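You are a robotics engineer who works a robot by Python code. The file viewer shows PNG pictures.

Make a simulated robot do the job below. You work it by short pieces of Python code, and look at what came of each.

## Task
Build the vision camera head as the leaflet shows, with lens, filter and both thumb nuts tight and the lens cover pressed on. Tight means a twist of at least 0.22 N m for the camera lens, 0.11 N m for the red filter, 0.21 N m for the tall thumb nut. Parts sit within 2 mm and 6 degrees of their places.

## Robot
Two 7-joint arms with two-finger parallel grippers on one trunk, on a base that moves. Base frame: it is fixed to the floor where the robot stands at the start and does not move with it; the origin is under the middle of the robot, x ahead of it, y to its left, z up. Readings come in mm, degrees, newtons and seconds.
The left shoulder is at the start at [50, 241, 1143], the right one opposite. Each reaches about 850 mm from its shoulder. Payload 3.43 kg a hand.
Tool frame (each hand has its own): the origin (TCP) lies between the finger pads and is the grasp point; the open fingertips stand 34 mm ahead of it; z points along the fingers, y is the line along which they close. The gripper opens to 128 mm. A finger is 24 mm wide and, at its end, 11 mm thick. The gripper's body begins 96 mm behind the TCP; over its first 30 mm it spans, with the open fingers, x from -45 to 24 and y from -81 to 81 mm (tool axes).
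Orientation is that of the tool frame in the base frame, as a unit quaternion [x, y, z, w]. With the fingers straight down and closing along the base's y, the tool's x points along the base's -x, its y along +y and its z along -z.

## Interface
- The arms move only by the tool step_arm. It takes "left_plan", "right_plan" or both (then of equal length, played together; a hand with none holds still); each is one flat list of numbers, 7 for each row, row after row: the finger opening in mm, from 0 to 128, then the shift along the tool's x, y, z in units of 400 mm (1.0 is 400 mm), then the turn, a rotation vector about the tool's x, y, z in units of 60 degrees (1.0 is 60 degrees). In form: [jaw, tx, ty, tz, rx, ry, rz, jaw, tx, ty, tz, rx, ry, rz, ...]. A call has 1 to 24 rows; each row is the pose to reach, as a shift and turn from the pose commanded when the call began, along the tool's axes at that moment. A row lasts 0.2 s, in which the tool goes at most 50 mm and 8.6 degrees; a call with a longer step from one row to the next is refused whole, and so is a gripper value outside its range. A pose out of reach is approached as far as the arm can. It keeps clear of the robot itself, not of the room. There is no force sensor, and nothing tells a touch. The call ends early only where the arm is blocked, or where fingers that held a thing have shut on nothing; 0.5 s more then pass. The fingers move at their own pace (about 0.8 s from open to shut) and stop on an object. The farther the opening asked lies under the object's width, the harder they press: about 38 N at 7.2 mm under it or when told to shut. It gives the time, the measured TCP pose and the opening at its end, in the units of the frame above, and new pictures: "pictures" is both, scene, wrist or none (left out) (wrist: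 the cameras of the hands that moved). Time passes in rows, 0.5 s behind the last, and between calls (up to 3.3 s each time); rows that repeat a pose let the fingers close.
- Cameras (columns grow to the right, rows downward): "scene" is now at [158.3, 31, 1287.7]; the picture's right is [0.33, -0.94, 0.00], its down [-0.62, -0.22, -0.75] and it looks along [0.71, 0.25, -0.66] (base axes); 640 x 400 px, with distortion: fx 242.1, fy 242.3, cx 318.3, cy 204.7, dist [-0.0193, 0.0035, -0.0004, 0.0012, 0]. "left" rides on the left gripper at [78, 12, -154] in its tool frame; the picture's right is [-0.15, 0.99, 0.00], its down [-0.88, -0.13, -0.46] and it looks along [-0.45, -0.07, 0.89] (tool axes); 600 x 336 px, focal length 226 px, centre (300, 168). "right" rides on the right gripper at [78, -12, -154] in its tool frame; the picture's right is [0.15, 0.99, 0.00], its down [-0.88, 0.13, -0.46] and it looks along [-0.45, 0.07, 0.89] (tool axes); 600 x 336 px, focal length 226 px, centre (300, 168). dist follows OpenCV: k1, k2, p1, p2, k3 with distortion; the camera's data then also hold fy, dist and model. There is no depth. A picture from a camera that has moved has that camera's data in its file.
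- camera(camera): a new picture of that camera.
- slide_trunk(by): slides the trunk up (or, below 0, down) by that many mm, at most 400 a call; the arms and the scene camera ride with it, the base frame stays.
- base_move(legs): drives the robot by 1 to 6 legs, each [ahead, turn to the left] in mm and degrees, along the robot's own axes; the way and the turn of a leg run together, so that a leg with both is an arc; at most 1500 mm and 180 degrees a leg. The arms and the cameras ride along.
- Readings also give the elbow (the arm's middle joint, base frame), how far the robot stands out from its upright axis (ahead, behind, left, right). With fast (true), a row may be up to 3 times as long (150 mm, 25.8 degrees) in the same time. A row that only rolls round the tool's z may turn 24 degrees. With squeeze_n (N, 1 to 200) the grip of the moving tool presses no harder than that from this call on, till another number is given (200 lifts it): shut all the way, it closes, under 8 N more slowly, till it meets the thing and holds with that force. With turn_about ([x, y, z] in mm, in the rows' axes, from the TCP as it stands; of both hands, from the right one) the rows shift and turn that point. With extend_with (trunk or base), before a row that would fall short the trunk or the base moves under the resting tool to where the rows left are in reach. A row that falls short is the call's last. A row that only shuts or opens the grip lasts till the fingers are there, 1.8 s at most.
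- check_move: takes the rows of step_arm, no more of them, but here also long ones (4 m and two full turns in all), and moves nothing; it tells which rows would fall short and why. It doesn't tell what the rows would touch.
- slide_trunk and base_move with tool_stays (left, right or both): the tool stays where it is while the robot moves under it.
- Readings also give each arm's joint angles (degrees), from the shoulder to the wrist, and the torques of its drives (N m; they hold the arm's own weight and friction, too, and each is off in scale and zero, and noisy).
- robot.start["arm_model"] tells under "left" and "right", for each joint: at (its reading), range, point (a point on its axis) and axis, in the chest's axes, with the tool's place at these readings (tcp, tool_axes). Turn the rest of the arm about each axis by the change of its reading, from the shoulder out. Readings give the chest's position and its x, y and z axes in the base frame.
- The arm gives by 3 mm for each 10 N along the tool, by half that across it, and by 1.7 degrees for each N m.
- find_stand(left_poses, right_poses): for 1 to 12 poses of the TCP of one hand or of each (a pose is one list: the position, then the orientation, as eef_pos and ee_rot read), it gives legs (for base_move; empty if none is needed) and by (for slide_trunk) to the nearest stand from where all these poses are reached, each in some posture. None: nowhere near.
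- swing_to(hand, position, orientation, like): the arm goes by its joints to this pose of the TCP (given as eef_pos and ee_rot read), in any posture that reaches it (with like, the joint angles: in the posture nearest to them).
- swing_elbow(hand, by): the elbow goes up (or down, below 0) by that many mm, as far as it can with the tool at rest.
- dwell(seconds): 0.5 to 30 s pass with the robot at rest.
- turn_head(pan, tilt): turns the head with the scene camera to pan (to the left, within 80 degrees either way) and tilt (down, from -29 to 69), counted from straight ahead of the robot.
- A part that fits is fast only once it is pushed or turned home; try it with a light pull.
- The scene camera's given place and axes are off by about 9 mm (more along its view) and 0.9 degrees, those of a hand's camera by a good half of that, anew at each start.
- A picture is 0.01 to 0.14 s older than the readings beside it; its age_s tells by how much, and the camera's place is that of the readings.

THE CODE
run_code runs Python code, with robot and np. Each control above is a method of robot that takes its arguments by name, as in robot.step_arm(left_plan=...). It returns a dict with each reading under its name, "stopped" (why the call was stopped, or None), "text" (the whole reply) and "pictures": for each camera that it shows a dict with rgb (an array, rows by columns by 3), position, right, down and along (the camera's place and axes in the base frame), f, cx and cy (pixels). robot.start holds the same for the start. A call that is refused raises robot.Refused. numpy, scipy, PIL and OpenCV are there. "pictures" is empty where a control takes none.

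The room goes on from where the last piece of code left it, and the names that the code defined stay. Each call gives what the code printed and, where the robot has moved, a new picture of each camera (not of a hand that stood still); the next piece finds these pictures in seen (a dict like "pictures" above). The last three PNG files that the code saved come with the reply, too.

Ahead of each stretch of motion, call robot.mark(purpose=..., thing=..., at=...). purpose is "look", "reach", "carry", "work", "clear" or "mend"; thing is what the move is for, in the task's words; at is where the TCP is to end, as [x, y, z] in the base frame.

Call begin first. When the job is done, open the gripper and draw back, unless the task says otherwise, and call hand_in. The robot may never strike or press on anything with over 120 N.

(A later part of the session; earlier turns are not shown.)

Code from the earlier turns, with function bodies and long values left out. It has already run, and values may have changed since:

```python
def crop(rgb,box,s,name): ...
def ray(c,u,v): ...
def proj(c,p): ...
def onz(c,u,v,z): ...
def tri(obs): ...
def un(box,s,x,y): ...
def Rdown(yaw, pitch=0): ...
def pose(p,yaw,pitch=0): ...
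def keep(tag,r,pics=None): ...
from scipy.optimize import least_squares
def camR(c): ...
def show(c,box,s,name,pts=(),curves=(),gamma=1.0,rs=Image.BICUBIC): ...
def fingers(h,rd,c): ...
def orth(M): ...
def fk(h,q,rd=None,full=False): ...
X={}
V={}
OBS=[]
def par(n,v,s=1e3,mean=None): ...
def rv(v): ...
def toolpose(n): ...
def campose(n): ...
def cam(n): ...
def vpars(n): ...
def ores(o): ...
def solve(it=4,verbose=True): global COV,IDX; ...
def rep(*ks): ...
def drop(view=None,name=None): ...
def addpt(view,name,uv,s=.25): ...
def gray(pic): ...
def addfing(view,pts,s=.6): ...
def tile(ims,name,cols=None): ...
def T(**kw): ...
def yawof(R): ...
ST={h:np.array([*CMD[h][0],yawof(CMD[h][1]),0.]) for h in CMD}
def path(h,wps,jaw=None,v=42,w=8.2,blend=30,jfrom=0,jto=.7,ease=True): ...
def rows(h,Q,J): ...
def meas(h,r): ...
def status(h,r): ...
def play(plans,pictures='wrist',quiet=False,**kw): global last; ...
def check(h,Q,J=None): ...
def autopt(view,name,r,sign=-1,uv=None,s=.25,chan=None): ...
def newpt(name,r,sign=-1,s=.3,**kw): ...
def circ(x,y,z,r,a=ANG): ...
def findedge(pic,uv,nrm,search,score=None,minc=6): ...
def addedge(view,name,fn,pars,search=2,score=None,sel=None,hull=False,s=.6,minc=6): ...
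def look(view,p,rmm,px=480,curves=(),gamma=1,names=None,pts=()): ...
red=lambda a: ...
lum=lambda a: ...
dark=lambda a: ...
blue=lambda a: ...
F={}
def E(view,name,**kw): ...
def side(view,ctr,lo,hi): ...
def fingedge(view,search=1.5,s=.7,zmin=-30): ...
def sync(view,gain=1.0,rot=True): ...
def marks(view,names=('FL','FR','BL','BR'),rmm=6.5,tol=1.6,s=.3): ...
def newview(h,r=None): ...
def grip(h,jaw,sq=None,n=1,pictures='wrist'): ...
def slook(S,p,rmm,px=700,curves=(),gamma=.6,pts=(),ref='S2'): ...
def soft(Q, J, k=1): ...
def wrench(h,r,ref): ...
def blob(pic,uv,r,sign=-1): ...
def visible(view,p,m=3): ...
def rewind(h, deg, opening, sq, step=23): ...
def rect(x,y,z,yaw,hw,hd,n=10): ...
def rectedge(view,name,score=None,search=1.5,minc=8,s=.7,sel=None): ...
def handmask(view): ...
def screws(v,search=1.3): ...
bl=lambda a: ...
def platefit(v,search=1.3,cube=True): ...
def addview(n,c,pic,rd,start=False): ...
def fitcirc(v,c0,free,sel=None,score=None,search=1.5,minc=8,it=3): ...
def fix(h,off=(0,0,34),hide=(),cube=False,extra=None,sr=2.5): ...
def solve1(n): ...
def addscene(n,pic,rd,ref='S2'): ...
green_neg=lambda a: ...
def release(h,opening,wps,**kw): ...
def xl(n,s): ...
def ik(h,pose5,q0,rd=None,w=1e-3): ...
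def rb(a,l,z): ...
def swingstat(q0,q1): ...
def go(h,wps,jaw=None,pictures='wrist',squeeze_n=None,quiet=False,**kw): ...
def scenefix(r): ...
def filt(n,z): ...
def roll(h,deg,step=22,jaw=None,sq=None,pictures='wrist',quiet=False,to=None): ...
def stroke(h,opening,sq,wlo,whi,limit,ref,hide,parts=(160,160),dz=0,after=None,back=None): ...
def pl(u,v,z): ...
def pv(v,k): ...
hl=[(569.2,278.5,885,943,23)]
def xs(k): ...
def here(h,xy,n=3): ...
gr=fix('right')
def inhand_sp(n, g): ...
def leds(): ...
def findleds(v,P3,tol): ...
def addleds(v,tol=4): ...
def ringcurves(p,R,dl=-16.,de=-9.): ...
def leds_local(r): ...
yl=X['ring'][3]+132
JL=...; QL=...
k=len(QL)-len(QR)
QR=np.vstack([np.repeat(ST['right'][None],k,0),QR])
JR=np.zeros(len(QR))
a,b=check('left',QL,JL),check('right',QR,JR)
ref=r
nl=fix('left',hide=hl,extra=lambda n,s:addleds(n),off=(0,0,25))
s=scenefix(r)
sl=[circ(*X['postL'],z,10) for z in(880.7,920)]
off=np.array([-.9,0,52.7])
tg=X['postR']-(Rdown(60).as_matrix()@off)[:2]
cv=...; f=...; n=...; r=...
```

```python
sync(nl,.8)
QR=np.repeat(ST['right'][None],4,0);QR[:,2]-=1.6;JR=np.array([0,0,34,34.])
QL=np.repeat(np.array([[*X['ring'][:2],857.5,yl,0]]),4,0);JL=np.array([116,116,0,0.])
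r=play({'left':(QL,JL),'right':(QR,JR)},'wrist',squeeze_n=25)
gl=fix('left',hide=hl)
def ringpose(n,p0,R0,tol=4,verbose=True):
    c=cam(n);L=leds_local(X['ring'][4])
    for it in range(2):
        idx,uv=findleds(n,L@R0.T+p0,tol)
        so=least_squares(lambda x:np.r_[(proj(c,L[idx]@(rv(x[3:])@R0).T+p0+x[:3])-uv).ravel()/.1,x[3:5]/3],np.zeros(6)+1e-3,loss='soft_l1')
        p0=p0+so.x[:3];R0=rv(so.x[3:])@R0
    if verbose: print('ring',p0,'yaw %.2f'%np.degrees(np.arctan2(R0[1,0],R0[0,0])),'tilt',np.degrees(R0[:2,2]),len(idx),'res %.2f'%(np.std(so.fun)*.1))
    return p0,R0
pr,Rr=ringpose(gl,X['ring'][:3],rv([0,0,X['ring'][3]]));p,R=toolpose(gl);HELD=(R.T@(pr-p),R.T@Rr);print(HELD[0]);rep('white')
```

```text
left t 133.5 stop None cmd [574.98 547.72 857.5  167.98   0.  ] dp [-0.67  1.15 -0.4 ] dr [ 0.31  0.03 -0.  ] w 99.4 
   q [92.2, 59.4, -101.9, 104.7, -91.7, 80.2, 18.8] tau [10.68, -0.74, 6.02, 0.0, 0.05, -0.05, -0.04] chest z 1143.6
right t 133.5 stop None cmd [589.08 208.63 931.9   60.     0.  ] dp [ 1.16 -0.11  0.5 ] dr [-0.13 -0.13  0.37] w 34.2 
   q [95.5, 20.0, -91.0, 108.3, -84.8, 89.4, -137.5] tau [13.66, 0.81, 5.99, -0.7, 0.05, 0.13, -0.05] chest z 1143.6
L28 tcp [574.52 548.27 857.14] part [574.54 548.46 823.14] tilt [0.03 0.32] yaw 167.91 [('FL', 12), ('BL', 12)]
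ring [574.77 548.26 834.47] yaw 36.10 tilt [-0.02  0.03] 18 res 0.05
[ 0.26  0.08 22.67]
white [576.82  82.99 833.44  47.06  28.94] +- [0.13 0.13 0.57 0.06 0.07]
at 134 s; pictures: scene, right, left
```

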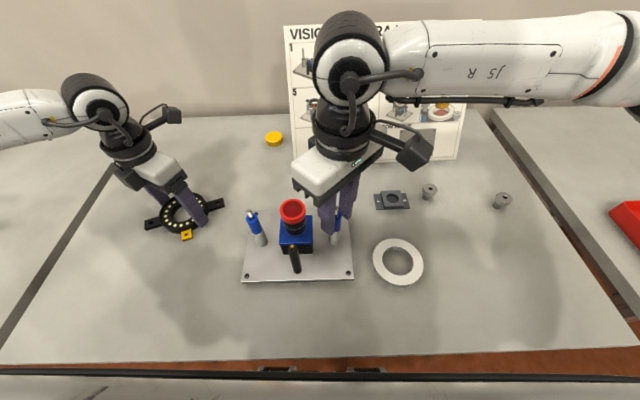

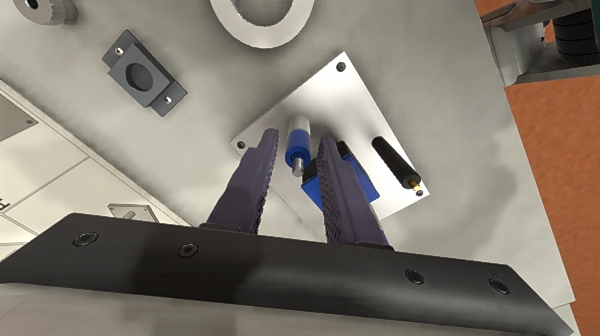

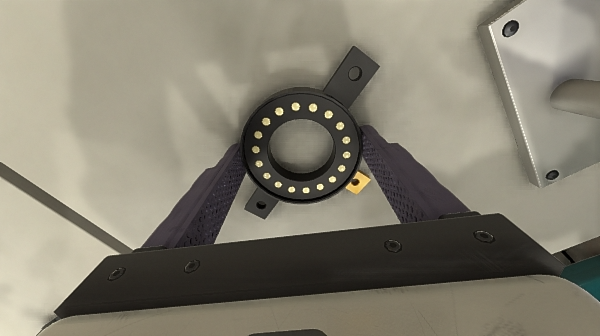

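```python
yp=148.2;C0=X['plate'][:2].copy()
tg=C0-(Rdown(yp).as_matrix()@HELD[0])[:2]
QL,JL=soft(*path('left',[(*X['ring'][:2],905,yl),(573,485,1012,158),(*tg,1015,yp),(*tg,989,yp)],blend=35,v=36))
QR,JR=soft(*path('right',[(*ST['right'][:2],1025,60),(*X['white'][:2],975,50),(*X['white'][:2],861,50)],110,blend=30,jfrom=.25,v=36))
a,b=check('left',QL,JL),check('right',QR,JR);print(len(QL),len(QR),a,b);assert a.startswith('every') and b.startswith('every')
robot.mark(purpose='carry',thing='ring light',at=[*tg,957.5])
r=play({'left':(QL,JL),'right':(QR,JR)},'both');refL=r
def xw(n,s): E(n,'white',score=lum,minc=8,search=s);E(n,'white_in',score=dark,minc=8,search=s)
nr=fix('right',hide=hl,extra=xw,off=(0,0,28));print(X['white'])
def ringhide(z): return [(*C0,z-37,z-19,52),(*X['postL'],880,z-30,19),(*X['postR'],880,z-30,19),(*pl(-60,0,0)[:2],880,z-30,13)]
def leftring():
    n=fix('left',hide=ringhide(ST['left'][2]),off=HELD[0]);p,R=toolpose(n);pr,Rr=ringpose(n,p+R@HELD[0],R@HELD[1])
    print('   in hand',R.T@(pr-p),'holes off',(pr+Rr@[0,72,-14])[:2]-X['postL'],(pr+Rr@[0,-72,-14])[:2]-X['postR'],'z',(pr+Rr@[0,72,-14])[2].round(1),(pr+Rr@[0,-72,-14])[2].round(1),(pr+Rr@[-60,0,-14])[2].round(1));return n,pr,Rr
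n,pr,Rr=leftring();s=scenefix(r)
cv=ringcurves(pr,Rr,-14,-8)[4:]+[F['ptopL'][0](),F['ptopR'][0]()]
tile([look(n,pr,90,900,curves=cv,gamma=.6),look(s,pr,90,900,curves=cv,gamma=.6)],'a.png')
```

```text
14 12 left hand would fall short: row 11, 12, 13, 14 (row 11: the arm would meet the other arm; short by 4.0 mm and 0.0 degrees; the last pose is in reach with the trunk moved by -150.0 mm; with extend_with the robot looks for a place from which the rows are in reach) every row is in reach
Traceback (most recent call last):
  File "code61", line 6, in <module>
    a,b=check('left',QL,JL),check('right',QR,JR);print(len(QL),len(QR),a,b);assert a.startswith('every') and b.startswith('every')
                                                                                   ^^^^^^^^^^^^^^^^^^^^^^^^^^^^^^^^^^^^^^^^^^^^^^^
AssertionError
at 134 s; pictures: scene
```

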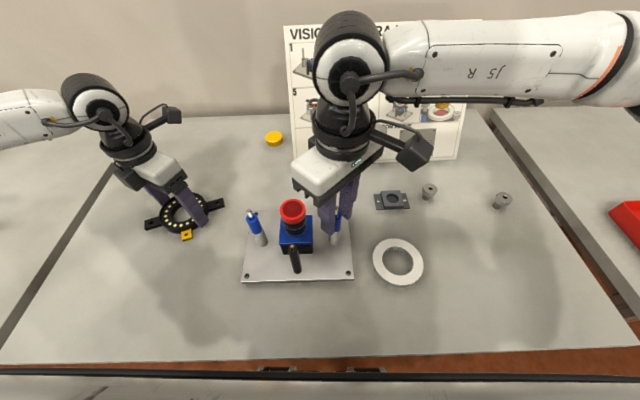

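```python
def check2(plans):
    n=max(len(Q) for Q,J in plans.values());k=np.unique(np.linspace(0,n-1,min(24,n)).round().astype(int))
    return robot.check_move(**{h+'_plan':rows(h,Q[np.minimum(k,len(Q)-1)],J[np.minimum(k,len(Q)-1)]) for h,(Q,J) in plans.items()})['text']
a=check2({'left':(np.vstack([QL,[*tg,955,yp,0]]),np.r_[JL,0]),'right':(QR,JR)});print(a);assert 'short' not in a
robot.mark(purpose='carry',thing='ring light',at=[*tg,957.5])
r=play({'left':(QL,JL),'right':(QR,JR)},'both');refL=r
def xw(n,s): E(n,'white',score=lum,minc=8,search=s);E(n,'white_in',score=dark,minc=8,search=s)
nr=fix('right',hide=hl,extra=xw,off=(0,0,28));print(X['white'])
def ringhide(z): return [(*C0,z-37,z-19,52),(*X['postL'],880,z-30,19),(*X['postR'],880,z-30,19),(*pl(-60,0,0)[:2],880,z-30,13)]
def leftring():
    n=fix('left',hide=ringhide(ST['left'][2]),off=HELD[0]);p,R=toolpose(n);pr,Rr=ringpose(n,p+R@HELD[0],R@HELD[1])
    print('   in hand',R.T@(pr-p),'holes off',(pr+Rr@[0,72,-14])[:2]-X['postL'],(pr+Rr@[0,-72,-14])[:2]-X['postR'],'z',(pr+Rr@[0,72,-14])[2].round(1),(pr+Rr@[0,-72,-14])[2].round(1),(pr+Rr@[-60,0,-14])[2].round(1));return n,pr,Rr
n,pr,Rr=leftring();s=scenefix(r)
cv=ringcurves(pr,Rr,-14,-8)[4:]+[F['ptopL'][0](),F['ptopR'][0]()]
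tile([look(n,pr,90,900,curves=cv,gamma=.6),look(s,pr,90,900,curves=cv,gamma=.6)],'a.png')
```

```text
every row is in reach
left t 136.6 stop None cmd [569.04 278.67 989.   148.2    0.  ] dp [-0.57  0.31 -1.83] dr [0.14 0.21 0.3 ] w 99.4 
   q [105.7, 22.6, -92.0, 108.9, -74.9, 89.3, 39.8] tau [12.16, 0.65, 6.26, -1.25, -0.02, -0.12, -0.08] chest z 1143.7
right t 136.6 stop None cmd [576.82  82.99 861.    50.     0.  ] dp [ 1.56 -1.82  0.83] dr [-0.31  0.12  0.7 ] w 109.9 
   q [87.8, 44.4, -97.2, 128.3, -96.5, 84.3, -131.7] tau [11.62, 1.1, 5.14, 0.75, 0.09, 0.13, -0.04] chest z 1143.7
R36 tcp [578.63  81.86 862.27] part [578.58  81.72 834.27] tilt [-0.1  -0.29] yaw 50.68 [('white', 35), ('white_in', 36)]
[576.82  82.99 833.44  47.06  28.94]
L29 tcp [568.7  279.07 987.26] part [568.81 278.92 964.59] tilt [-0.18  0.15] yaw 148.28 [('FR', 12), ('BR', 12), ('plate', 21)]
Traceback (most recent call last):
  File "code62", line 14, in <module>
    n,pr,Rr=leftring();s=scenefix(r)
            ~~~~~~~~^^
  File "code62", line 12, in leftring
    n=fix('left',hide=ringhide(ST['left'][2]),off=HELD[0]);p,R=toolpose(n);pr,Rr=ringpose(n,p+R@HELD[0],R@HELD[1])
                                                                                 ~~~~~~~~^^^^^^^^^^^^^^^^^^^^^^^^^
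  File "code60", line 11, in ringpose
    so=least_squares(lambda x:np.r_[(proj(c,L[idx]@(rv(x[3:])@R0).T+p0+x[:3])-uv).ravel()/.1,x[3:5]/3],np.zeros(6)+1e-3,loss='soft_l1')
  File "code60", line 11, in <lambda>
    so=least_squares(lambda x:np.r_[(proj(c,L[idx]@(rv(x[3:])@R0).T+p0+x[:3])-uv).ravel()/.1,x[3:5]/3],np.zeros(6)+1e-3,loss='soft_l1')
                                     ~~~~~~~~~~~~~~~~~~~~~~~~~~~~~~~~~~~~~~~~^~~
ValueError: operands could not be broadcast together with shapes (0,2) (0,)
at 137 s; pictures: scene, right, left
```

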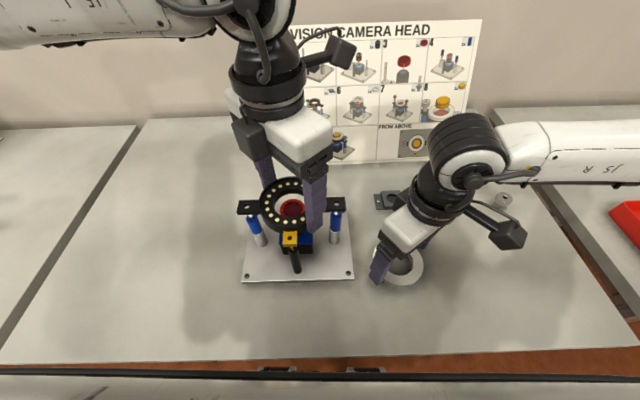

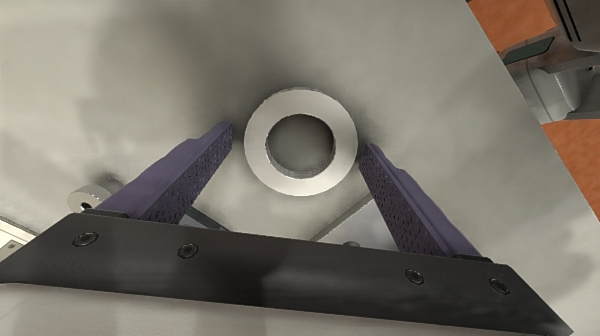

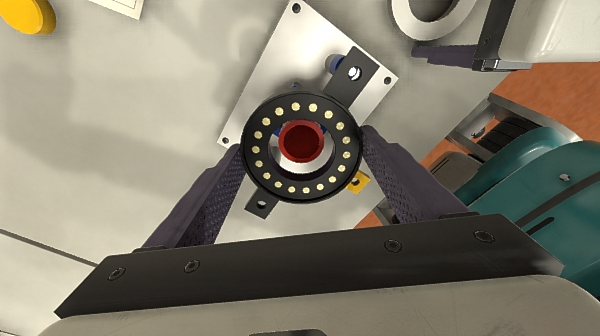

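```python
def leftring(n=None):
    n=n or fix('left',hide=ringhide(ST['left'][2]),off=HELD[0]);V[n]['hide']=[]
    E(n,'BL',score=dark,search=1.2,minc=25,s=.5);solve1(n)
    p,R=toolpose(n);pr,Rr=ringpose(n,p+R@HELD[0],R@HELD[1])
    print('   in hand',R.T@(pr-p),'holes off',(pr+Rr@[0,72,-14])[:2]-X['postL'],(pr+Rr@[0,-72,-14])[:2]-X['postR'],'z',(pr+Rr@[0,72,-14])[2].round(1),(pr+Rr@[0,-72,-14])[2].round(1),(pr+Rr@[-60,0,-14])[2].round(1));return n,pr,Rr
n,pr,Rr=leftring('L29');s=scenefix(r)
cv=ringcurves(pr,Rr,-14,-8)[4:]+[F['ptopL'][0](),F['ptopR'][0]()]
tile([look(n,pr,90,900,curves=cv,gamma=.6),look(s,pr,90,900,curves=cv,gamma=.6)],'a.png')
```

```text
ring [568.9  278.89 964.71] yaw 16.45 tilt [0.3  0.25] 18 res 0.04
   in hand [ 0.34  0.07 22.56] holes off [-0.43  0.34] [-0.31  0.37] z 950.5 950.9 951.1
at 137 s; pictures: a.png
```

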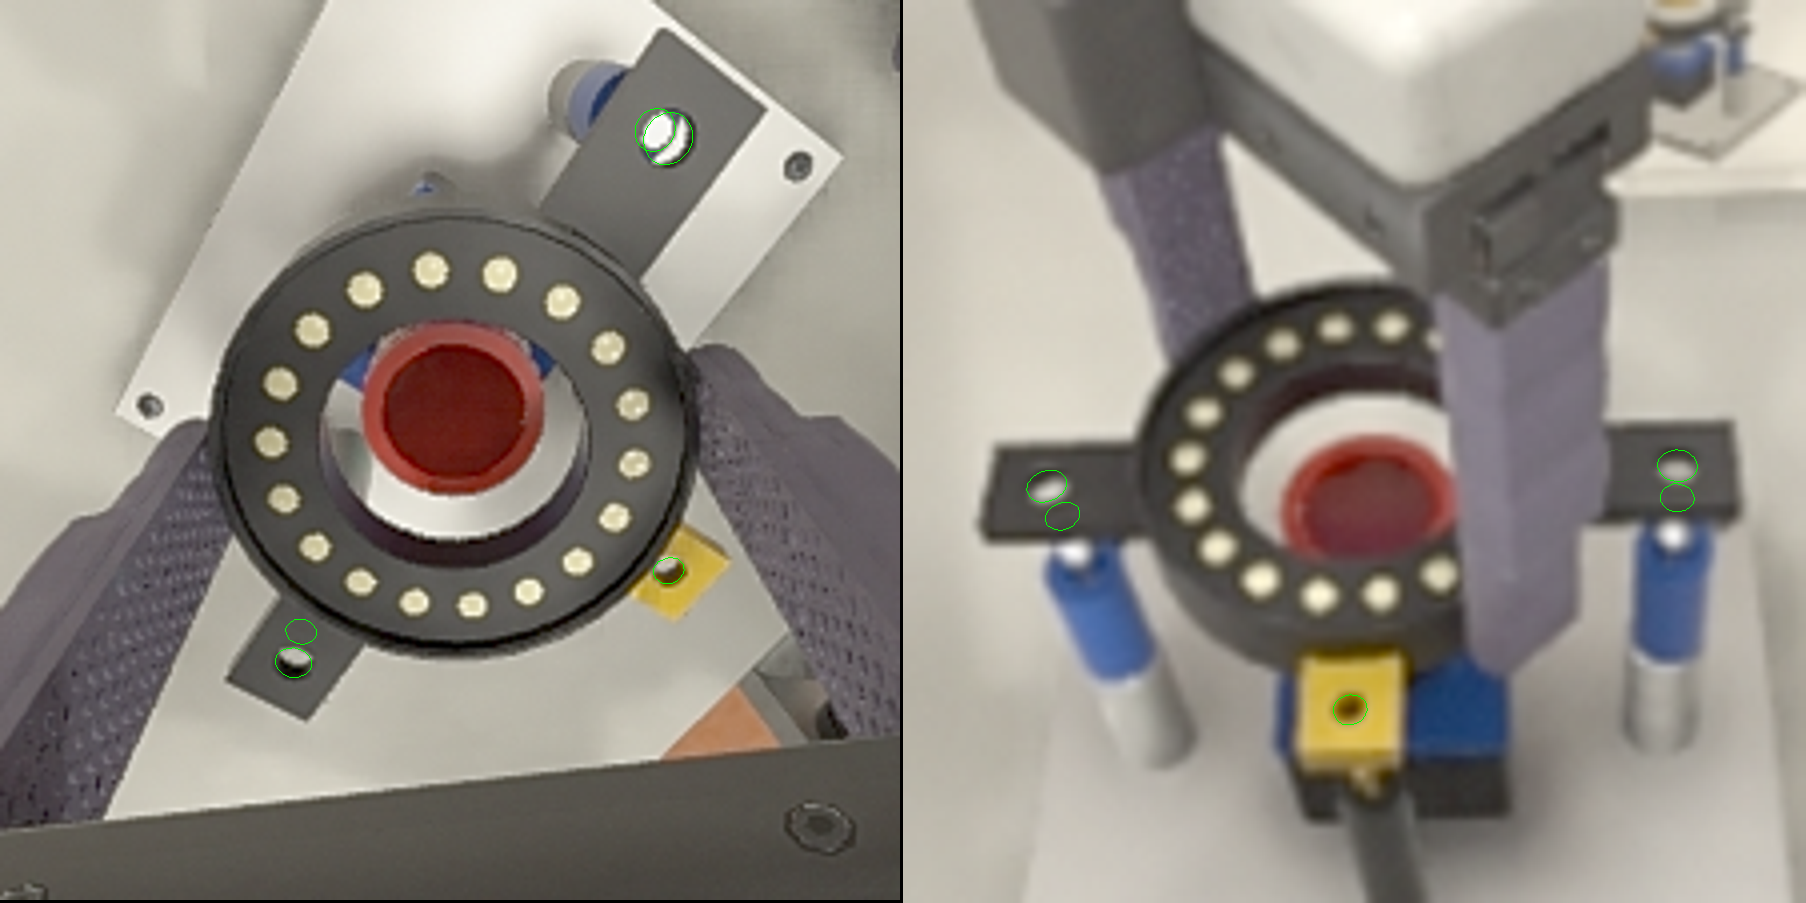

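```python
tg2=ST['left'][:2]+[.3,-.3]
r=go('left',[(*tg2,977.5,yp)],v=7);f=wrench('left',r,refL);n,pr,Rr=leftring()
if f[2]<4 and pr[2]<956 and np.hypot(*Rr[:2,2])<.02:
    r=go('left',[(*tg2,957.5,yp)],v=8);f=wrench('left',r,refL);n,pr,Rr=leftring()
cv=ringcurves(pr,Rr,-14,-8)[4:]
look(n,pr,90,900,gamma=.6).save('a.png')
```

```text
left t 137.7 stop None cmd [569.34 278.37 977.5  148.2    0.  ] dp [ 0.94  0.52 -0.58] dr [0.06 0.19 0.35] w 99.4 
   q [104.7, 22.3, -92.9, 108.9, -76.1, 88.4, 39.9] tau [12.06, -0.26, 6.3, -1.4, -0.05, -0.11, -0.05] chest z 1143.7
   force on hand [-0.1  0.6  0.4] tau7 -0.05
L30 tcp [570.21 278.95 976.9 ] part [570.31 278.78 954.22] tilt [-0.19  0.08] yaw 148.28 [('FR', 12), ('BR', 12), ('plate', 21)]
ring [570.38 278.75 954.41] yaw 16.45 tilt [0.3  0.32] 18 res 0.04
   in hand [ 0.34  0.07 22.56] holes off [1.03 0.17] [1.18 0.21] z 940.1 940.7 940.8
left t 139.0 stop None cmd [569.34 278.37 957.5  148.2    0.  ] dp [0.47 0.53 2.41] dr [0.14 0.08 0.26] w 99.4 
   q [103.0, 22.2, -94.2, 109.6, -78.3, 86.9, 40.4] tau [10.02, -0.9, 5.03, -0.79, -0.33, -0.8, 0.01] chest z 1142.1
   force on hand [-1.2  2.7  7. ] tau7 0.01
L31 tcp [569.86 278.89 959.87] part [570.01 278.74 937.2 ] tilt [-0.07  0.14] yaw 148.30 [('FR', 12), ('plate', 20)]
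ring [570.12 278.64 937.15] yaw 16.44 tilt [0.22 0.13] 16 res 0.04
   in hand [ 0.36  0.08 22.53] holes off [0.82 0.12] [0.91 0.15] z 923.1 923.2 923.4
at 139 s; pictures: scene, left, a.png
```

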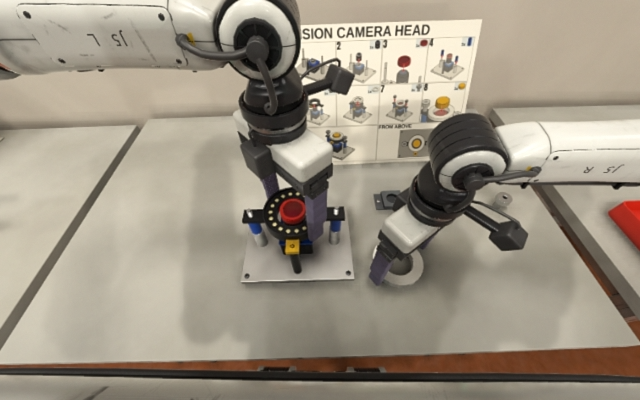

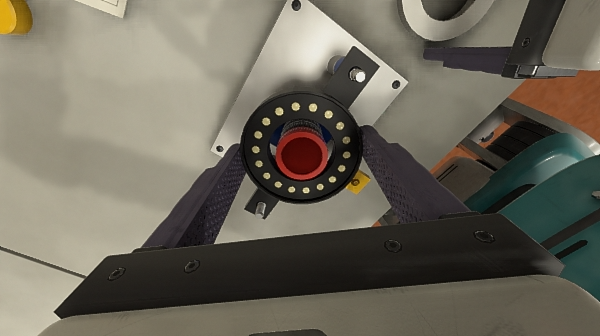

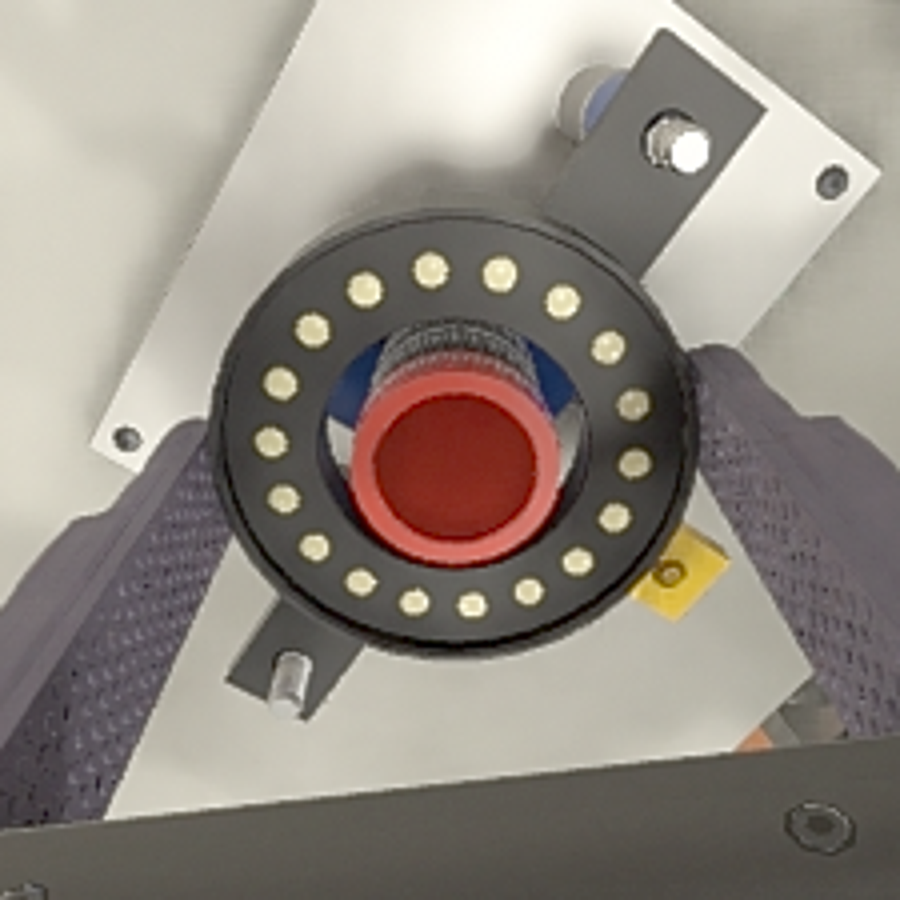

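```python
robot.mark(purpose='work',thing='ring light',at=[*C0,958.5])
r=go('left',[(tg2[0]-.7,tg2[1]-.2,953.5,yp)],v=5,pictures='both');f=wrench('left',r,refL);n,pr,Rr=leftring();s=scenefix(r)
tile([look(n,pr,90,900,gamma=.6),look(s,pr-[0,0,15],90,900,gamma=.6)],'a.png')
```

```text
left t 139.9 stop None cmd [568.64 278.17 953.5  148.2    0.  ] dp [1.46 0.8  6.57] dr [ 0.25 -0.18  0.4 ] w 99.4 
   q [103.0, 22.3, -94.2, 109.8, -78.6, 86.9, 40.6] tau [8.62, -1.0, 3.22, -0.41, 0.19, -0.57, -0.09] chest z 1142.0
   force on hand [ 0.2  2.  11.2] tau7 -0.09
L32 tcp [569.81 278.83 959.96] part [570.04 278.71 937.28] tilt [0.15 0.24] yaw 148.32 [('FR', 12), ('plate', 20)]
ring [570.16 278.62 937.15] yaw 16.44 tilt [0.   0.06] 16 res 0.04
   in hand [ 0.35  0.07 22.56] holes off [0.9  0.11] [1.01 0.14] z 923.1 923.2 923.2
at 140 s; pictures: scene, a.png
```

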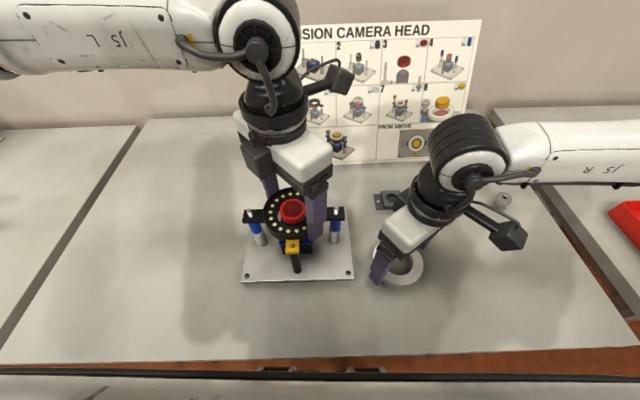

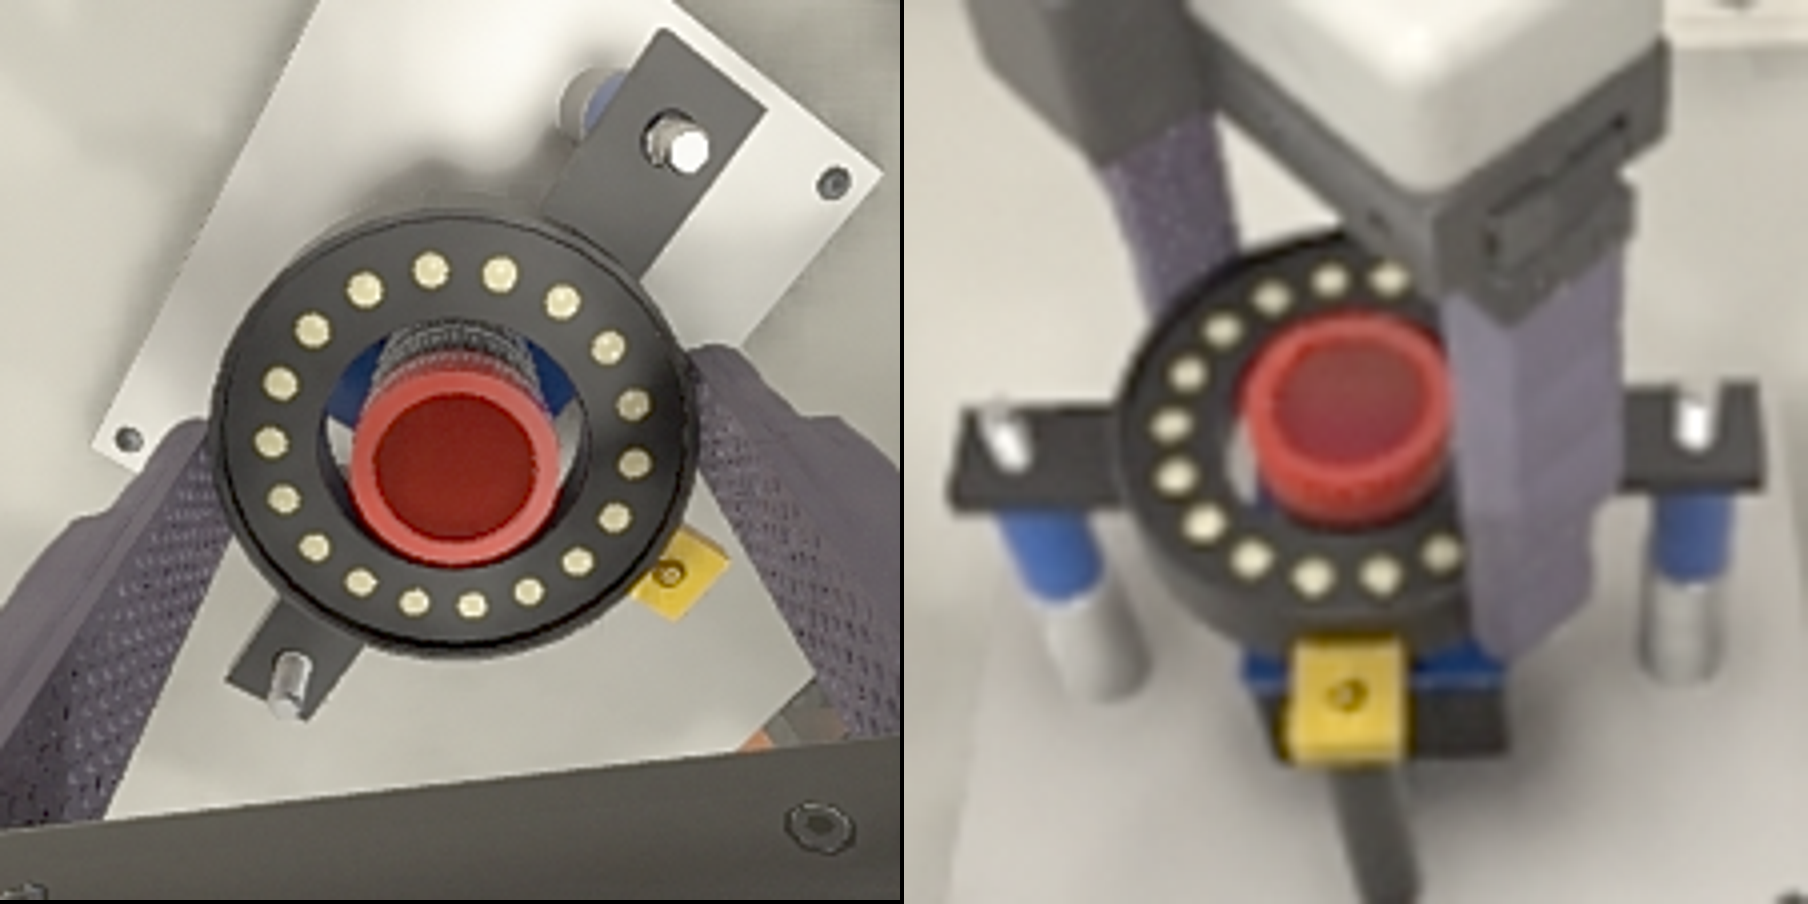

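```python
robot.mark(purpose='clear',thing='ring light',at=[700,540,1010])
sync(nr,.7)
QR=np.repeat(np.array([[*X['white'][:2],859.8,50,0]]),4,0);JR=np.array([110,110,0,0.])
QL=np.repeat(np.array([[tg2[0]-.7,tg2[1]-.2,959,yp,0]]),4,0);JL=np.array([0,0,112,112.])
r=play({'left':(QL,JL),'right':(QR,JR)},'wrist',squeeze_n=18)
n,pr,Rr=leftring()
gr=fix('right');p,R=toolpose(gr)
def whitepose(n,dz):
    p,R=toolpose(n)
    a=fitcirc(n,[*p[:2],p[2]-dz,47.06],[0,1],side(n,p,-.6,1),lum,2.5,10);b=fitcirc(n,[*a[0][:3],28.94],[0,1],None,dark,2,10)
    print('white',a,b,'in tool',R.T@(a[0][:3]-p),R.T@(b[0][:3]-p));return a[0],b[0]
dzw=p[2]-X['white'][2];a,b=whitepose(gr,dzw)
look(gr,a,65,900,curves=[circ(*a),circ(*b)]).save('a.png')
```

```text
left t 142.1 stop None cmd [568.64 278.17 959.   148.2    0.  ] dp [-0.13  0.57  1.1 ] dr [0.17 0.04 0.15] w 111.6 
   q [103.1, 22.5, -94.1, 109.9, -78.3, 87.0, 40.5] tau [11.78, -0.07, 5.83, -0.94, 0.02, -0.07, -0.07] chest z 1141.9
right t 142.1 stop None cmd [576.82  82.99 859.8   50.     0.  ] dp [ 1.07 -0.45  0.67] dr [-0.23  0.01  0.17] w 92.7 
   q [87.4, 44.0, -97.3, 128.3, -97.0, 84.2, -130.7] tau [11.11, 0.46, 5.04, 0.54, 0.03, 0.12, -0.03] chest z 1141.9
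L33 tcp [568.92 279.   960.07] part [569.1  278.88 937.4 ] tilt [0.01 0.2 ] yaw 148.29 [('FR', 12), ('plate', 20)]
ring [569.17 279.04 936.89] yaw 16.45 tilt [-0.11  0.04] 17 res 0.05
   in hand [ 0.19 -0.09 23.1 ] holes off [-0.07  0.54] [0.05 0.57] z 922.8 923.0 922.8
R37 tcp [577.88  82.54 860.47] part [577.88  82.4  826.47] tilt [-0.01 -0.23] yaw 50.17 []
white (array([578.05,  82.47, 833.44,  47.06]), 50, 0.12) (array([577.83,  82.22, 833.44,  28.94]), 72, 0.13) in tool [-0.14 -0.1  27.02] [ 0.19 -0.1  27.02]
at 142 s; pictures: scene, right, left, a.png
```

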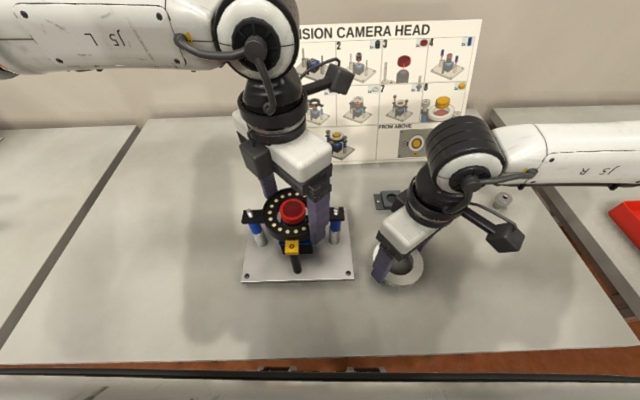

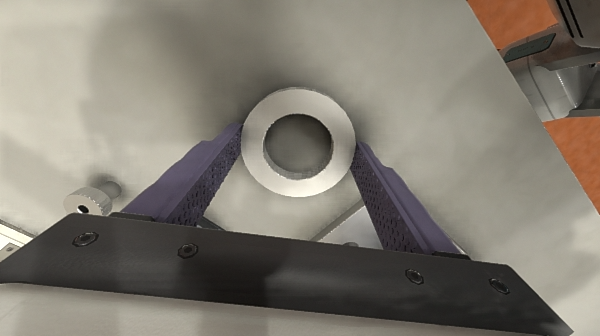

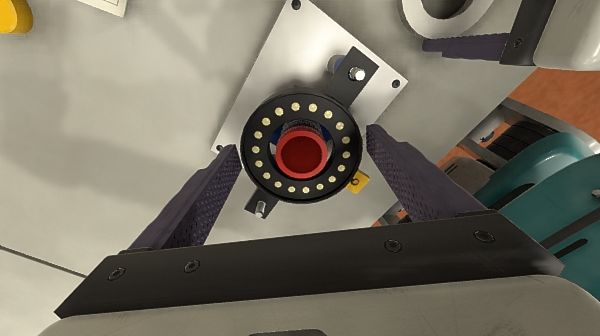

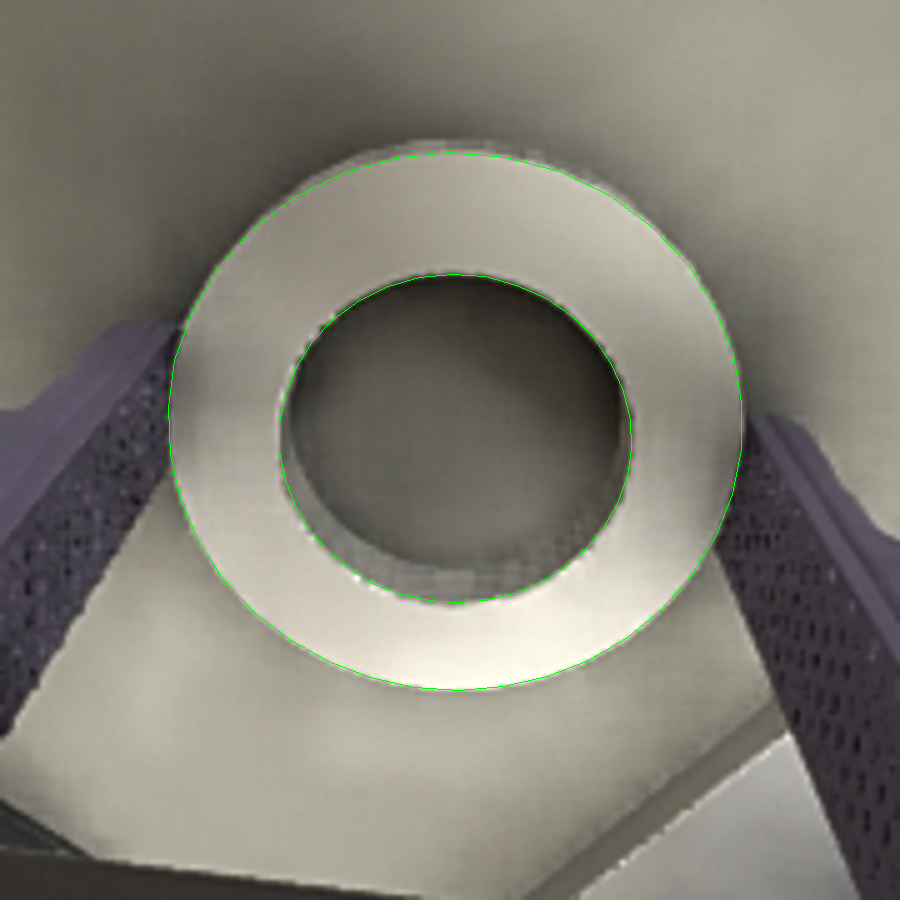

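```python
RC=pr.copy()
QL,JL=soft(*path('left',[(*ST['left'][:2],1018,yp-3),(715,555,1000,62)],70,blend=25,jfrom=.45,v=40))
QR,JR=soft(*path('right',[(*X['white'][:2],900,50),(577,100,1020,56),(*RC[:2],1022,66),(*RC[:2],990,66)],blend=25,v=30))
a=check2({'left':(QL,JL),'right':(QR,JR)});print(len(QL),len(QR),a);assert 'short' not in a
print(np.c_[QR[:,:3],np.linalg.norm(QR[:,:2]-X['postR'],axis=1)])
robot.mark(purpose='carry',thing='white diffuser ring',at=[*RC[:2],977])
r=play({'left':(QL,JL),'right':(QR,JR)},'both');ref=r
hr=[(*C0,922,965,53),(*X['postL'],880,944,19),(*X['postR'],880,944,19),(*pl(-60,0,0)[:2],880,930,13)]
nl=fix('left',hide=hr);n=fix('right',hide=hr,off=(0,0,41));s=scenefix(r);a,b=whitepose(n,dzw)
cv=[circ(*a),circ(*b),circ(*RC[:2],940,50),circ(*RC[:2],922.5,50)]
tile([look(n,a,75,900,curves=cv,gamma=.6),look(s,a,75,900,curves=cv,gamma=.6)],'a.png')
```

```text
14 15 every row is in reach
[[ 576.82   82.99  872.76  127.06]
 [ 576.82   83.68  898.67  126.36]
 [ 576.86   86.86  927.29  123.2 ]
 [ 576.9    90.9   955.82  119.18]
 [ 576.95   94.94  984.34  115.15]
 [ 576.8   103.08 1011.51  107.08]
 [ 575.71  129.4  1020.33   81.19]
 [ 574.45  158.17 1020.65   53.4 ]
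 [ 573.2   186.95 1020.97   27.77]
 [ 571.94  215.73 1021.29   18.69]
 [ 570.68  244.5  1021.61   39.84]
 [ 569.44  272.68 1017.99   66.38]
 [ 569.17  279.04 1000.08   72.55]
 [ 569.17  279.04  992.52   72.55]
 [ 569.17  279.04  990.     72.55]]
left t 145.4 stop None cmd [ 715.  555. 1000.   62.    0.] dp [-2.46 -0.45 -0.12] dr [0.04 0.21 0.52] w 72.6 
   q [99.5, 34.2, -89.4, 62.5, -85.8, 99.2, -103.5] tau [14.63, -0.98, 5.21, 0.07, 0.02, -0.08, -0.01] chest z 1141.8
right t 145.4 stop None cmd [569.17 279.04 990.    66.     0.  ] dp [-0.24 -1.03 -1.82] dr [ 0.09  0.18 -0.25] w 92.7 
   q [101.4, 6.5, -87.1, 95.8, -78.2, 92.9, -141.2] tau [13.46, 1.8, 6.17, -1.0, 0.03, 0.07, -0.04] chest z 1141.8
L34 tcp [712.54 554.55 999.88] part [712.42 554.57 965.89] tilt [-0.21  0.03] yaw 62.52 []
R38 tcp [568.82 278.53 988.28] part [568.69 278.64 947.28] tilt [-0.19  0.16] yaw 65.58 [('BR', 12), ('plate', 17)]
white (array([568.94, 278.9 , 961.26,  47.06]), 37, 0.25) (array([568.74, 278.54, 961.26,  28.94]), 70, 0.14) in tool [-0.35 -0.06 27.02] [ 0.06 -0.03 27.02]
at 145 s; pictures: scene, right, left, a.png
```

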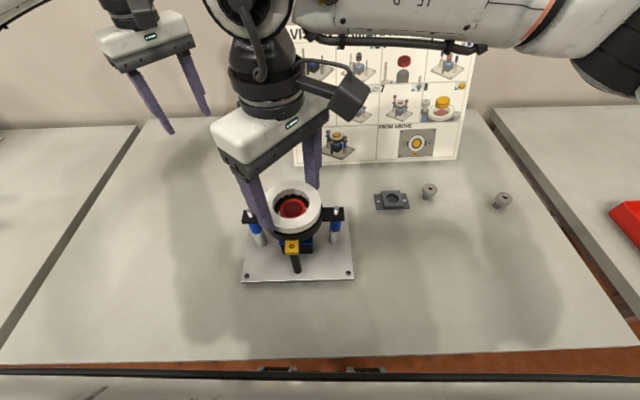

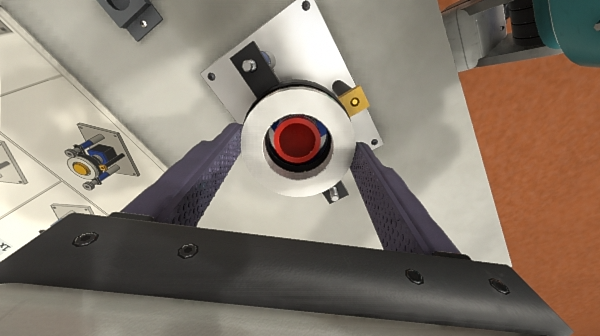

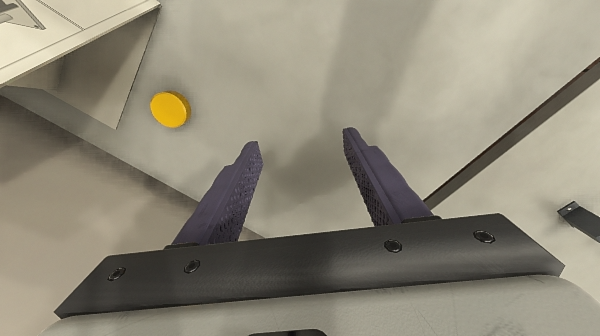

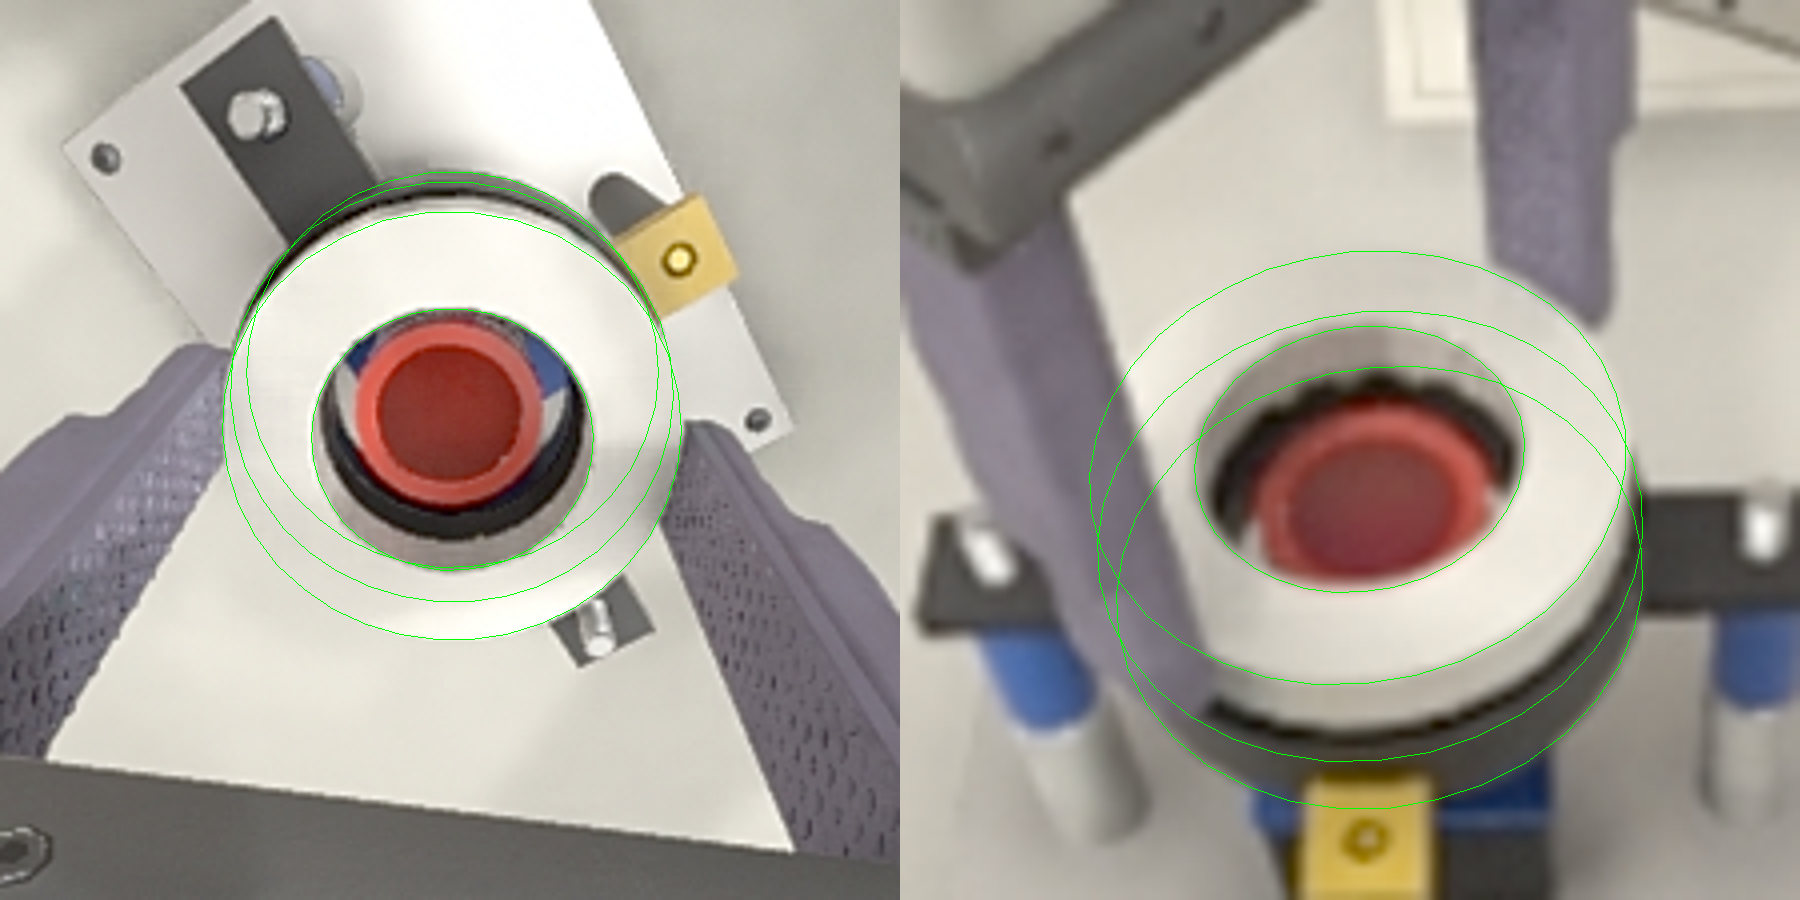

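```python
r=go('right',[(RC[0]+.2,RC[1]+.2,976.5,66)],v=7);f=wrench('right',r,ref)
hr=[(*C0,922,952,52),(*X['postL'],880,944,16),(*X['postR'],880,944,16),(*pl(-60,0,0)[:2],880,930,13)]
n=fix('right',hide=hr,off=(0,0,41));a,b=whitepose(n,dzw)
cv=[circ(*a),circ(*b),circ(*RC[:2],940,50)]
tile([look(n,a,75,900,curves=cv,gamma=.6),look(n,a,75,900,gamma=.6)],'a.png')
```

```text
right t 146.7 stop None cmd [569.37 279.24 976.5   66.     0.  ] dp [-0.12 -1.12  0.48] dr [-0.02  0.05  0.06] w 92.7 
   q [100.3, 6.5, -88.0, 96.3, -79.4, 92.0, -141.4] tau [13.14, 0.91, 4.96, -1.12, 0.19, 0.21, -0.08] chest z 1141.9
   force on hand [0.2 0.3 2.6] tau7 -0.08
R39 tcp [569.26 278.25 976.91] part [569.22 278.25 935.91] tilt [-0.05  0.01] yaw 65.94 [('BR', 12), ('plate', 19)]
white (array([569.32, 278.44, 949.89,  47.06]), 40, 0.25) (array([569.23, 278.16, 949.89,  28.94]), 72, 0.12) in tool [-0.2  -0.01 27.02] [ 0.08 -0.03 27.02]
at 147 s; pictures: scene, right, left, a.png
```

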